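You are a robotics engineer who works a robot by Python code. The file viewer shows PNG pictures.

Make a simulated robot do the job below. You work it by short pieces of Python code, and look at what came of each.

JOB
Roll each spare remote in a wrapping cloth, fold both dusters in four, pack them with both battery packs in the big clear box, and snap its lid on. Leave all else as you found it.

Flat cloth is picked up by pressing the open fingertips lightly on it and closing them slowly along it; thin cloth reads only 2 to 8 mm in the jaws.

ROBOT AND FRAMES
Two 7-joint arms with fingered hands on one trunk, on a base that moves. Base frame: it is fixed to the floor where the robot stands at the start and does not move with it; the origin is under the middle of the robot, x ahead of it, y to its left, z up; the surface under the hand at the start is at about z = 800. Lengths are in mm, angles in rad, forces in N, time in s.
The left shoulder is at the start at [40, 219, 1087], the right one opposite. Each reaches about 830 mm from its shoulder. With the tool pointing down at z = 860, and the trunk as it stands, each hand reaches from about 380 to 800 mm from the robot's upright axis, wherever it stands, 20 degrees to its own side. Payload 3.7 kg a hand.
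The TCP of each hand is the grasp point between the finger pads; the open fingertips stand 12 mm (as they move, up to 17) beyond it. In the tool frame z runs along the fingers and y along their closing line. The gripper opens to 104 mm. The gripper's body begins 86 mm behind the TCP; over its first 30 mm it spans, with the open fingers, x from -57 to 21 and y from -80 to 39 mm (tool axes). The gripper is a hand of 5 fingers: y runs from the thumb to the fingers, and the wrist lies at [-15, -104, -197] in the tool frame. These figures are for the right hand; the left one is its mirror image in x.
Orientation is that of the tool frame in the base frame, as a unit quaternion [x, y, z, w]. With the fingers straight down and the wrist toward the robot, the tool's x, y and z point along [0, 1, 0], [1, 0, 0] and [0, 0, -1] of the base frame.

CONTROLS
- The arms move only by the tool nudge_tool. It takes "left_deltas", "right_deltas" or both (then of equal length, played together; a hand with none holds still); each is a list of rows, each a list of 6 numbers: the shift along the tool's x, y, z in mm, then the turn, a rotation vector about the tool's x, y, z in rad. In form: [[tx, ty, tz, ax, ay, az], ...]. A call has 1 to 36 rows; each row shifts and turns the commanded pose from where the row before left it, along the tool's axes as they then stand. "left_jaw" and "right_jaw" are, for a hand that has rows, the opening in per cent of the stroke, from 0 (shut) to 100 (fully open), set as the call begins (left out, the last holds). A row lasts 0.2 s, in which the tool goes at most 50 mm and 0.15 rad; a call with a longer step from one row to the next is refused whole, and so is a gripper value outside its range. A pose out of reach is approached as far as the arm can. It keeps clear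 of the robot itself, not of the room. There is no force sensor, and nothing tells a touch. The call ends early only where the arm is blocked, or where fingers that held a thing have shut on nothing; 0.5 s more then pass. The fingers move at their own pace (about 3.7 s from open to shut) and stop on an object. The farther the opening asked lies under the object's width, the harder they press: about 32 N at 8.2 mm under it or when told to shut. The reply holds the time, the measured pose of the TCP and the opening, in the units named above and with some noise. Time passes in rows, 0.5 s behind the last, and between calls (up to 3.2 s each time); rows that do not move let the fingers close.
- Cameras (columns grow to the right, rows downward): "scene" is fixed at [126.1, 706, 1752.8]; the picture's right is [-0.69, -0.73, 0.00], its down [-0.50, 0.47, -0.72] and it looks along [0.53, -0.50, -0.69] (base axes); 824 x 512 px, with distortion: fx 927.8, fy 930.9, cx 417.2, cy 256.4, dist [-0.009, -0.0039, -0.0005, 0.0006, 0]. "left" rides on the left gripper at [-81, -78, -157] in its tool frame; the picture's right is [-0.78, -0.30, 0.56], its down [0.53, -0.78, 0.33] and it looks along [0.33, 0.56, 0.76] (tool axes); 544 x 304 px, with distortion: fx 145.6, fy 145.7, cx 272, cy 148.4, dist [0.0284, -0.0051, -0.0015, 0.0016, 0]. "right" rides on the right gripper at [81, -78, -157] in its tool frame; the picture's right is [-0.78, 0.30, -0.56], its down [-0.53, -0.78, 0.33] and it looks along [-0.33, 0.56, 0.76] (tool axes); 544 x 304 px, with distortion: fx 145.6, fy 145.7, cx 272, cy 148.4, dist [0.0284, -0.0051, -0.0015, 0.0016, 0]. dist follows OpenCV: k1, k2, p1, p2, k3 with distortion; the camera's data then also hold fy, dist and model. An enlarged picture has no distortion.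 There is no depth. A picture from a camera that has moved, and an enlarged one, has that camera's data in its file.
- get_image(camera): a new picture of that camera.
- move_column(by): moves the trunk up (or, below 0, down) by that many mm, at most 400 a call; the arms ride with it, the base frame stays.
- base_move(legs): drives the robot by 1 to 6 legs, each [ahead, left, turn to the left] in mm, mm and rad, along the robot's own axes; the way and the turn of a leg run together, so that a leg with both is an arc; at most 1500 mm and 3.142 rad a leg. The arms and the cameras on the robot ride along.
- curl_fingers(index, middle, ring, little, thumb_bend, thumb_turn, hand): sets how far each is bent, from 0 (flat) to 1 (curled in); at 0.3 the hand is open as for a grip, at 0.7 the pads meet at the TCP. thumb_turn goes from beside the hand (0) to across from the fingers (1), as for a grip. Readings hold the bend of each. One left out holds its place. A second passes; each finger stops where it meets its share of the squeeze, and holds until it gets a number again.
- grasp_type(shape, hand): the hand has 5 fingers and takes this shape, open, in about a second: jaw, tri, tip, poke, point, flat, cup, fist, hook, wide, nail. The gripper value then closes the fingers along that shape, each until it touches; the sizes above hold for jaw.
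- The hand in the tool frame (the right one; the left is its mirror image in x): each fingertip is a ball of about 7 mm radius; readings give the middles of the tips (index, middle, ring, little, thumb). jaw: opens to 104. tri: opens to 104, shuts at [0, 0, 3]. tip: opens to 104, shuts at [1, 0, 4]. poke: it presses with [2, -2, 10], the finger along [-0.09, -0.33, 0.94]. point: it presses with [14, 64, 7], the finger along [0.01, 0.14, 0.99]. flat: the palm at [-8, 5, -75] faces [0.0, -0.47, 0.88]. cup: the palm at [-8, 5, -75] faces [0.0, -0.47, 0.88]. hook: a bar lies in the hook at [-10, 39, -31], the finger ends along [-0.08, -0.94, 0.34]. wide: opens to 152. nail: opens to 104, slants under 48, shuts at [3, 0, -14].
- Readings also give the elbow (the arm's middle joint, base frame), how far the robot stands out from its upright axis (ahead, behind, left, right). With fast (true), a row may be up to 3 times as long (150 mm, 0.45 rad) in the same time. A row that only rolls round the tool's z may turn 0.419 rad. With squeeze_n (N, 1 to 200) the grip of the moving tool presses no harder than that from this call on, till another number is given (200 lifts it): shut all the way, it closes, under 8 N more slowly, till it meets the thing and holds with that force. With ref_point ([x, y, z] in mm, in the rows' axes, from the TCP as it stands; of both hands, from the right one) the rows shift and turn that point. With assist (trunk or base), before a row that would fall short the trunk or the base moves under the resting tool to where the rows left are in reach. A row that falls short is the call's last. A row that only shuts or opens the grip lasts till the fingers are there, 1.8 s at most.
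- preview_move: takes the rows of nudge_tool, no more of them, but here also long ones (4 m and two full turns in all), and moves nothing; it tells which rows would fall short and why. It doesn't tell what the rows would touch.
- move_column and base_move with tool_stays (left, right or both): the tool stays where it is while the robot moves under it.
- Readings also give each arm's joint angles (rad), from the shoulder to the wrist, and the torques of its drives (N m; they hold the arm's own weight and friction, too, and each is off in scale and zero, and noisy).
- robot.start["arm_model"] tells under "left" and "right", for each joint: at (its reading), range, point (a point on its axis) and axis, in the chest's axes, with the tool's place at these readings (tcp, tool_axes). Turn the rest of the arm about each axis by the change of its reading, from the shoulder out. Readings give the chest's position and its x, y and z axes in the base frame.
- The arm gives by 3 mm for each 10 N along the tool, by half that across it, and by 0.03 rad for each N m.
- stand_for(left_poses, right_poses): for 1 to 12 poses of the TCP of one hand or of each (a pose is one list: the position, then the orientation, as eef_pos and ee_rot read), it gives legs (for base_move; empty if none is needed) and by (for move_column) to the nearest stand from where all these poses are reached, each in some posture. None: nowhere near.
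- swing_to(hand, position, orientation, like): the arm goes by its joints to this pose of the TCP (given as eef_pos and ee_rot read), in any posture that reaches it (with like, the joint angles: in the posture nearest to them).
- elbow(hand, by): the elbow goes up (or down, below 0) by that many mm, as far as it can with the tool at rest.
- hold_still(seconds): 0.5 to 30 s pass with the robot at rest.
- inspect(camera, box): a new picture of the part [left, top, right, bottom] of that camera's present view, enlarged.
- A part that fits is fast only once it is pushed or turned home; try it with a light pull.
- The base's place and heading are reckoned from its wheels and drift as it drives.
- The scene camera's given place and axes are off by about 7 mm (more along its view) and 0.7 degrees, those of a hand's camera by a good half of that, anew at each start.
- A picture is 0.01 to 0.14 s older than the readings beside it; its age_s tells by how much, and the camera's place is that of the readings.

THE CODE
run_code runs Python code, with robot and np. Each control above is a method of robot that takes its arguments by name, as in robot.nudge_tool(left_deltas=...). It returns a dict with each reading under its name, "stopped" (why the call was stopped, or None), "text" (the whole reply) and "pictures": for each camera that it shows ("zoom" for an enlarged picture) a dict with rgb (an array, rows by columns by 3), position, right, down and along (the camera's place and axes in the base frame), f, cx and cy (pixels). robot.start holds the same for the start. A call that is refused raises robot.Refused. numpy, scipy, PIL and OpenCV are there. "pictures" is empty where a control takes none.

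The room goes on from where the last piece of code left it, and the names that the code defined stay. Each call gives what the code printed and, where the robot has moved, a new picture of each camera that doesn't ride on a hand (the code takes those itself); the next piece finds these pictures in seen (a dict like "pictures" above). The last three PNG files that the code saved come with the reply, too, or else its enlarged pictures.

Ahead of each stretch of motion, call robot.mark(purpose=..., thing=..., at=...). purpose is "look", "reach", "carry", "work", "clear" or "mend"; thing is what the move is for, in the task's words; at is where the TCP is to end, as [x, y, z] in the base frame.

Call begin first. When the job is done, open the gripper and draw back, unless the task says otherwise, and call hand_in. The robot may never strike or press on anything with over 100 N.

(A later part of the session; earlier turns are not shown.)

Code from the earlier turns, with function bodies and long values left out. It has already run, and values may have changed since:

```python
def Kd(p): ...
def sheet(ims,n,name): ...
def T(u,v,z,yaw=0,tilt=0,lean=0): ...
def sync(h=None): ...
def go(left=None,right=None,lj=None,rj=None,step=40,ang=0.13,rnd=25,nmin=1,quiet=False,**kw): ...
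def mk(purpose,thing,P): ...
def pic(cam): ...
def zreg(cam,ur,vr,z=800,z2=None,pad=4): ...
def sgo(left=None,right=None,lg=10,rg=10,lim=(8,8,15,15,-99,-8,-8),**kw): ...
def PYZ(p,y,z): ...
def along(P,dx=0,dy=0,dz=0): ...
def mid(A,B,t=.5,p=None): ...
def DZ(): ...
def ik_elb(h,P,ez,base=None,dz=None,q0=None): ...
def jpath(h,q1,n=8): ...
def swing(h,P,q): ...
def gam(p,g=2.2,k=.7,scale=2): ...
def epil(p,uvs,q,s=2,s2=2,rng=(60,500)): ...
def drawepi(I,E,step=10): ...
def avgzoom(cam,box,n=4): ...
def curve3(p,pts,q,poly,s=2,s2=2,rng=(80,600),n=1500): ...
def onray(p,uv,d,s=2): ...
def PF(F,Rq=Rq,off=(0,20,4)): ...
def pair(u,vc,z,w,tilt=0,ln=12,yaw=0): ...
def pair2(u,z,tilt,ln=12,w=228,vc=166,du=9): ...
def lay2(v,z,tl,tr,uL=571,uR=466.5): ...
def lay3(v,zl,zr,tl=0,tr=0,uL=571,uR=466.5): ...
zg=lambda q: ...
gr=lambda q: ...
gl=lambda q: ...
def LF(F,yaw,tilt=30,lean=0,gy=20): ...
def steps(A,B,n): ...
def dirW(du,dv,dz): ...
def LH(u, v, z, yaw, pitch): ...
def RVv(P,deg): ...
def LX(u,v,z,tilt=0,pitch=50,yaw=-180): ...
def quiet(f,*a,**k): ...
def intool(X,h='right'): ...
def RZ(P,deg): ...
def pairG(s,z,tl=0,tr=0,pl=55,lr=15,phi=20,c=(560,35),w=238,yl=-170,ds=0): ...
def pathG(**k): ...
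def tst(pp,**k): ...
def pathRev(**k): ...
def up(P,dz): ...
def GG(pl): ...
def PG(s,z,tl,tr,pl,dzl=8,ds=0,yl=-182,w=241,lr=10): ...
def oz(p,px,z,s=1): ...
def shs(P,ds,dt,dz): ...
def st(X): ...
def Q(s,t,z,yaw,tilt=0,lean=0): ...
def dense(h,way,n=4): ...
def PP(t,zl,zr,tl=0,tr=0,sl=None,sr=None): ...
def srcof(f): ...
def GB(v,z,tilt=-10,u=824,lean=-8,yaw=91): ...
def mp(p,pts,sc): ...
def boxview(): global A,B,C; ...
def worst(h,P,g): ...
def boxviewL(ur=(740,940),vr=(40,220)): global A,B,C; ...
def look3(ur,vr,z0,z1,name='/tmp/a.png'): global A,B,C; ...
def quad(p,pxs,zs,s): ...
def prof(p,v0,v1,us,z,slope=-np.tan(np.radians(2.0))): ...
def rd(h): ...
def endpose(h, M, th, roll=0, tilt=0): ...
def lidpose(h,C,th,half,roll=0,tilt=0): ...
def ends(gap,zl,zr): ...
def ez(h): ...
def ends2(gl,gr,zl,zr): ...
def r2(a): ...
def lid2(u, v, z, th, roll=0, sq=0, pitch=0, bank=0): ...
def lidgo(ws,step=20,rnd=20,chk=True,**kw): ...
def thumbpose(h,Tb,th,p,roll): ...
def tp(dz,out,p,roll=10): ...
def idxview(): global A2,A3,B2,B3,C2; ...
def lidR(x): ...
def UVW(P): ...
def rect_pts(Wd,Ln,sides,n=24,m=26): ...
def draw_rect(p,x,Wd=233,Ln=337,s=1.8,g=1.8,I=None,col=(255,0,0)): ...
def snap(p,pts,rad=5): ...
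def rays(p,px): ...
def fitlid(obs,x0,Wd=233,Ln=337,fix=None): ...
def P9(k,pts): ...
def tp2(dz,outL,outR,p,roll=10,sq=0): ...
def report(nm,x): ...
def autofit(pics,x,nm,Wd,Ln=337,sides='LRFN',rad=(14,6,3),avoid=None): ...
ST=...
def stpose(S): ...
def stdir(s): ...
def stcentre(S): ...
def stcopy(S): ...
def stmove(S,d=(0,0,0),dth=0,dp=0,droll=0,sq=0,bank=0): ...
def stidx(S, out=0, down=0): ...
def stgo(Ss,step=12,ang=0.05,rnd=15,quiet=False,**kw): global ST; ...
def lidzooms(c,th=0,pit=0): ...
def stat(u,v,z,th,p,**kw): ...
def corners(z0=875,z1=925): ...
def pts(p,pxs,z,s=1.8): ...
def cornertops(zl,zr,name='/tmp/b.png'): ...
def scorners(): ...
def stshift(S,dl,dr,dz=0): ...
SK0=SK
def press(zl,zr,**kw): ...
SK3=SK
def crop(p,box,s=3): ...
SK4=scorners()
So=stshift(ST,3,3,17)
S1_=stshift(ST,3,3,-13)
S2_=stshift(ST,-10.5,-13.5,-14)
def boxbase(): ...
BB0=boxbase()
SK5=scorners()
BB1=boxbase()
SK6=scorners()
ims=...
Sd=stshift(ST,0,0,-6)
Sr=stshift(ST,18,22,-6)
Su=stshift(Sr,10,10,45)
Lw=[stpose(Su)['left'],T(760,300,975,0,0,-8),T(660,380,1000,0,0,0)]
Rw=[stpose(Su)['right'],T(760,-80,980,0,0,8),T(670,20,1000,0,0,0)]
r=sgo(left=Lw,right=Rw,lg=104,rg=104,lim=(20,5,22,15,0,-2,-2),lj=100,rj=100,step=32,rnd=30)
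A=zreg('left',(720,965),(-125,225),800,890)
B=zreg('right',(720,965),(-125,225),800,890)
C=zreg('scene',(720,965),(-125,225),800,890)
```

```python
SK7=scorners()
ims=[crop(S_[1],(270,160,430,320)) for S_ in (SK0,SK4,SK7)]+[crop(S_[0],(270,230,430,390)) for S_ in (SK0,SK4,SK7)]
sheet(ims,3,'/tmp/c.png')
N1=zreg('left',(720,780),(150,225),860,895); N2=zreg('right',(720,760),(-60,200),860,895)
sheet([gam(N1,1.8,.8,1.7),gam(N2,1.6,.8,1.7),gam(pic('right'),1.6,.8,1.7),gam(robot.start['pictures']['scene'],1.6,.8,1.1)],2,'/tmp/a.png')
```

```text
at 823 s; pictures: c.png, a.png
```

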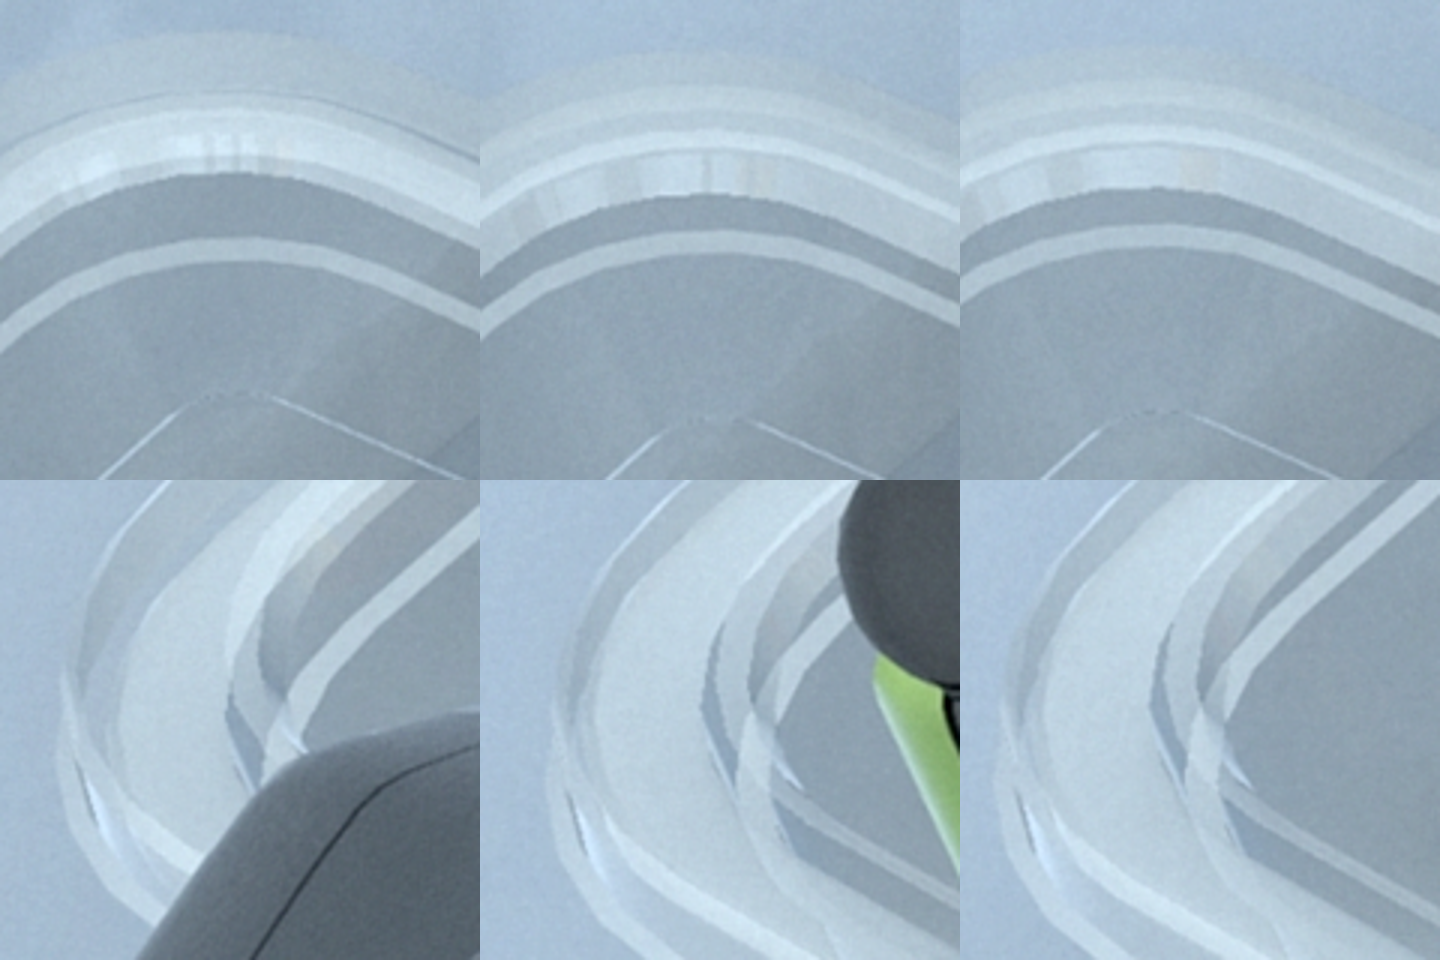

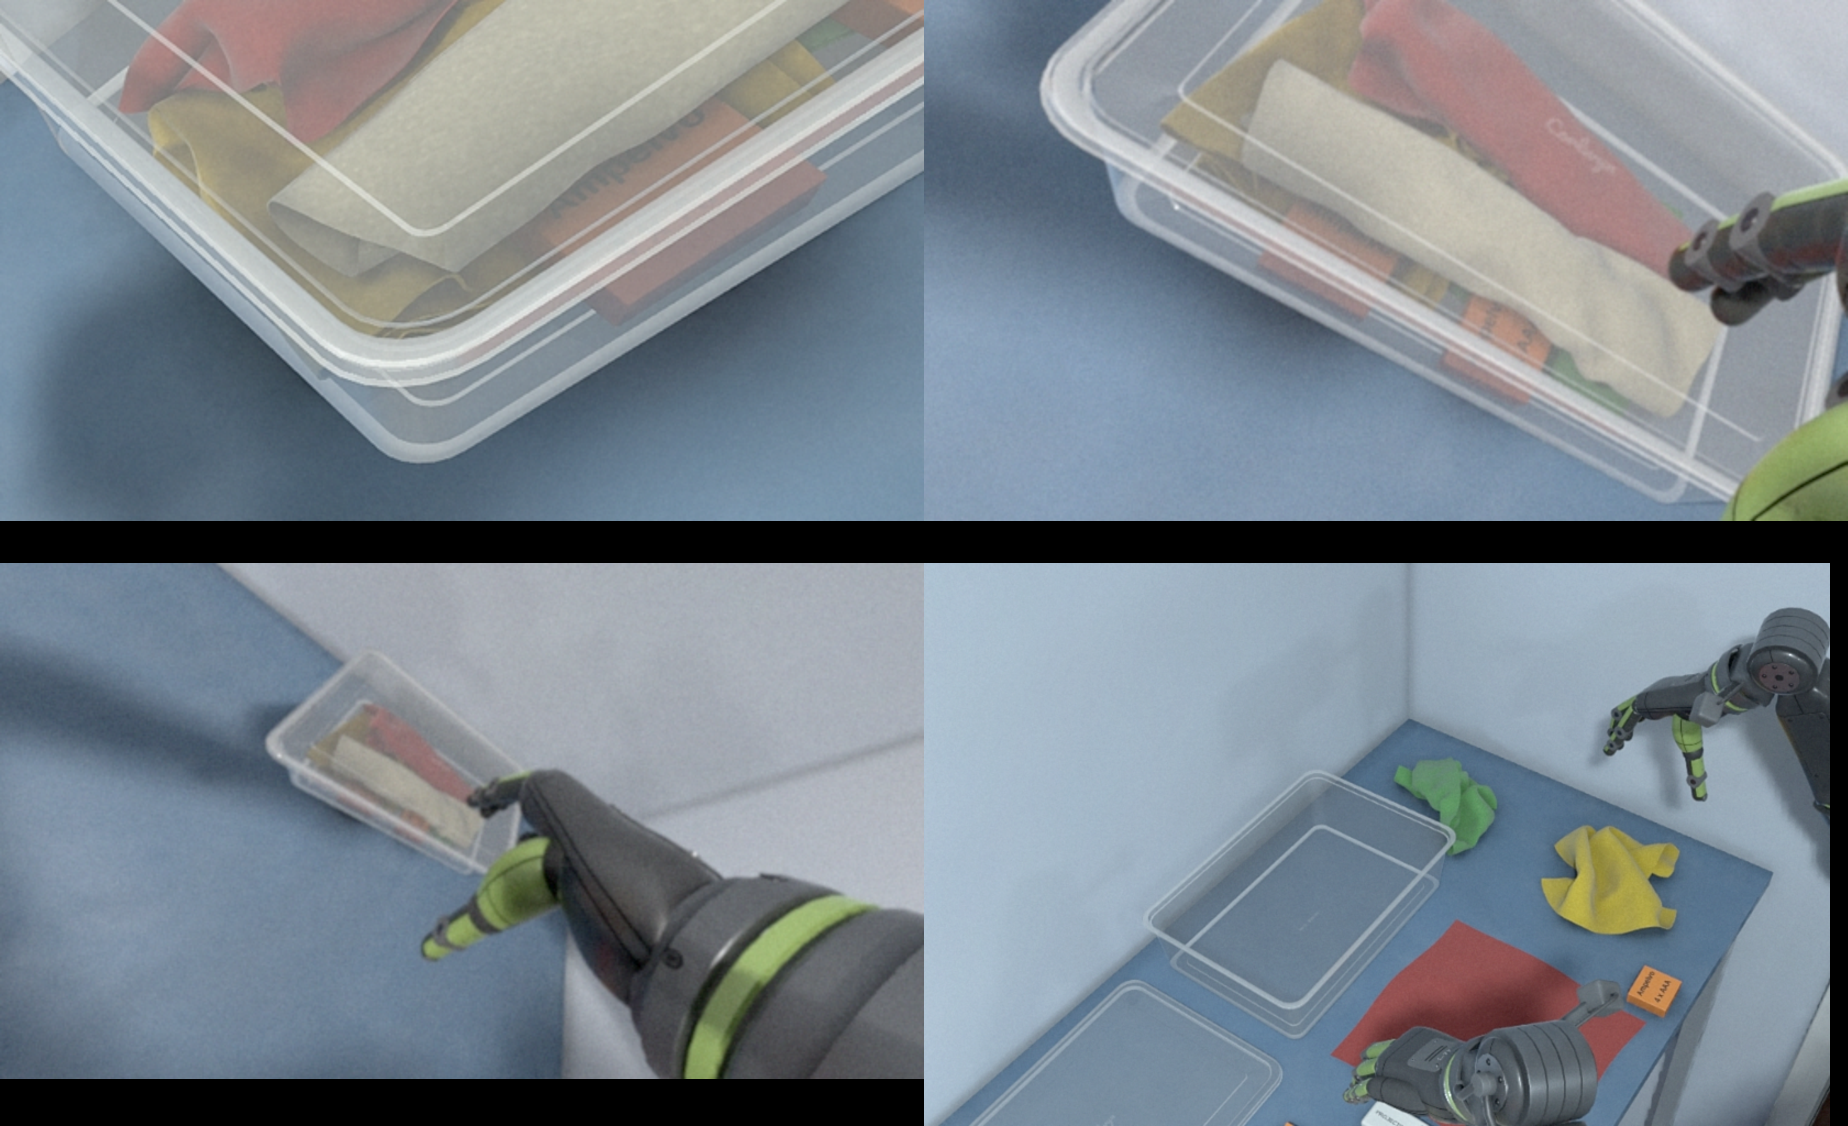

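Request:
hand_in()

```text
Handed in.
```

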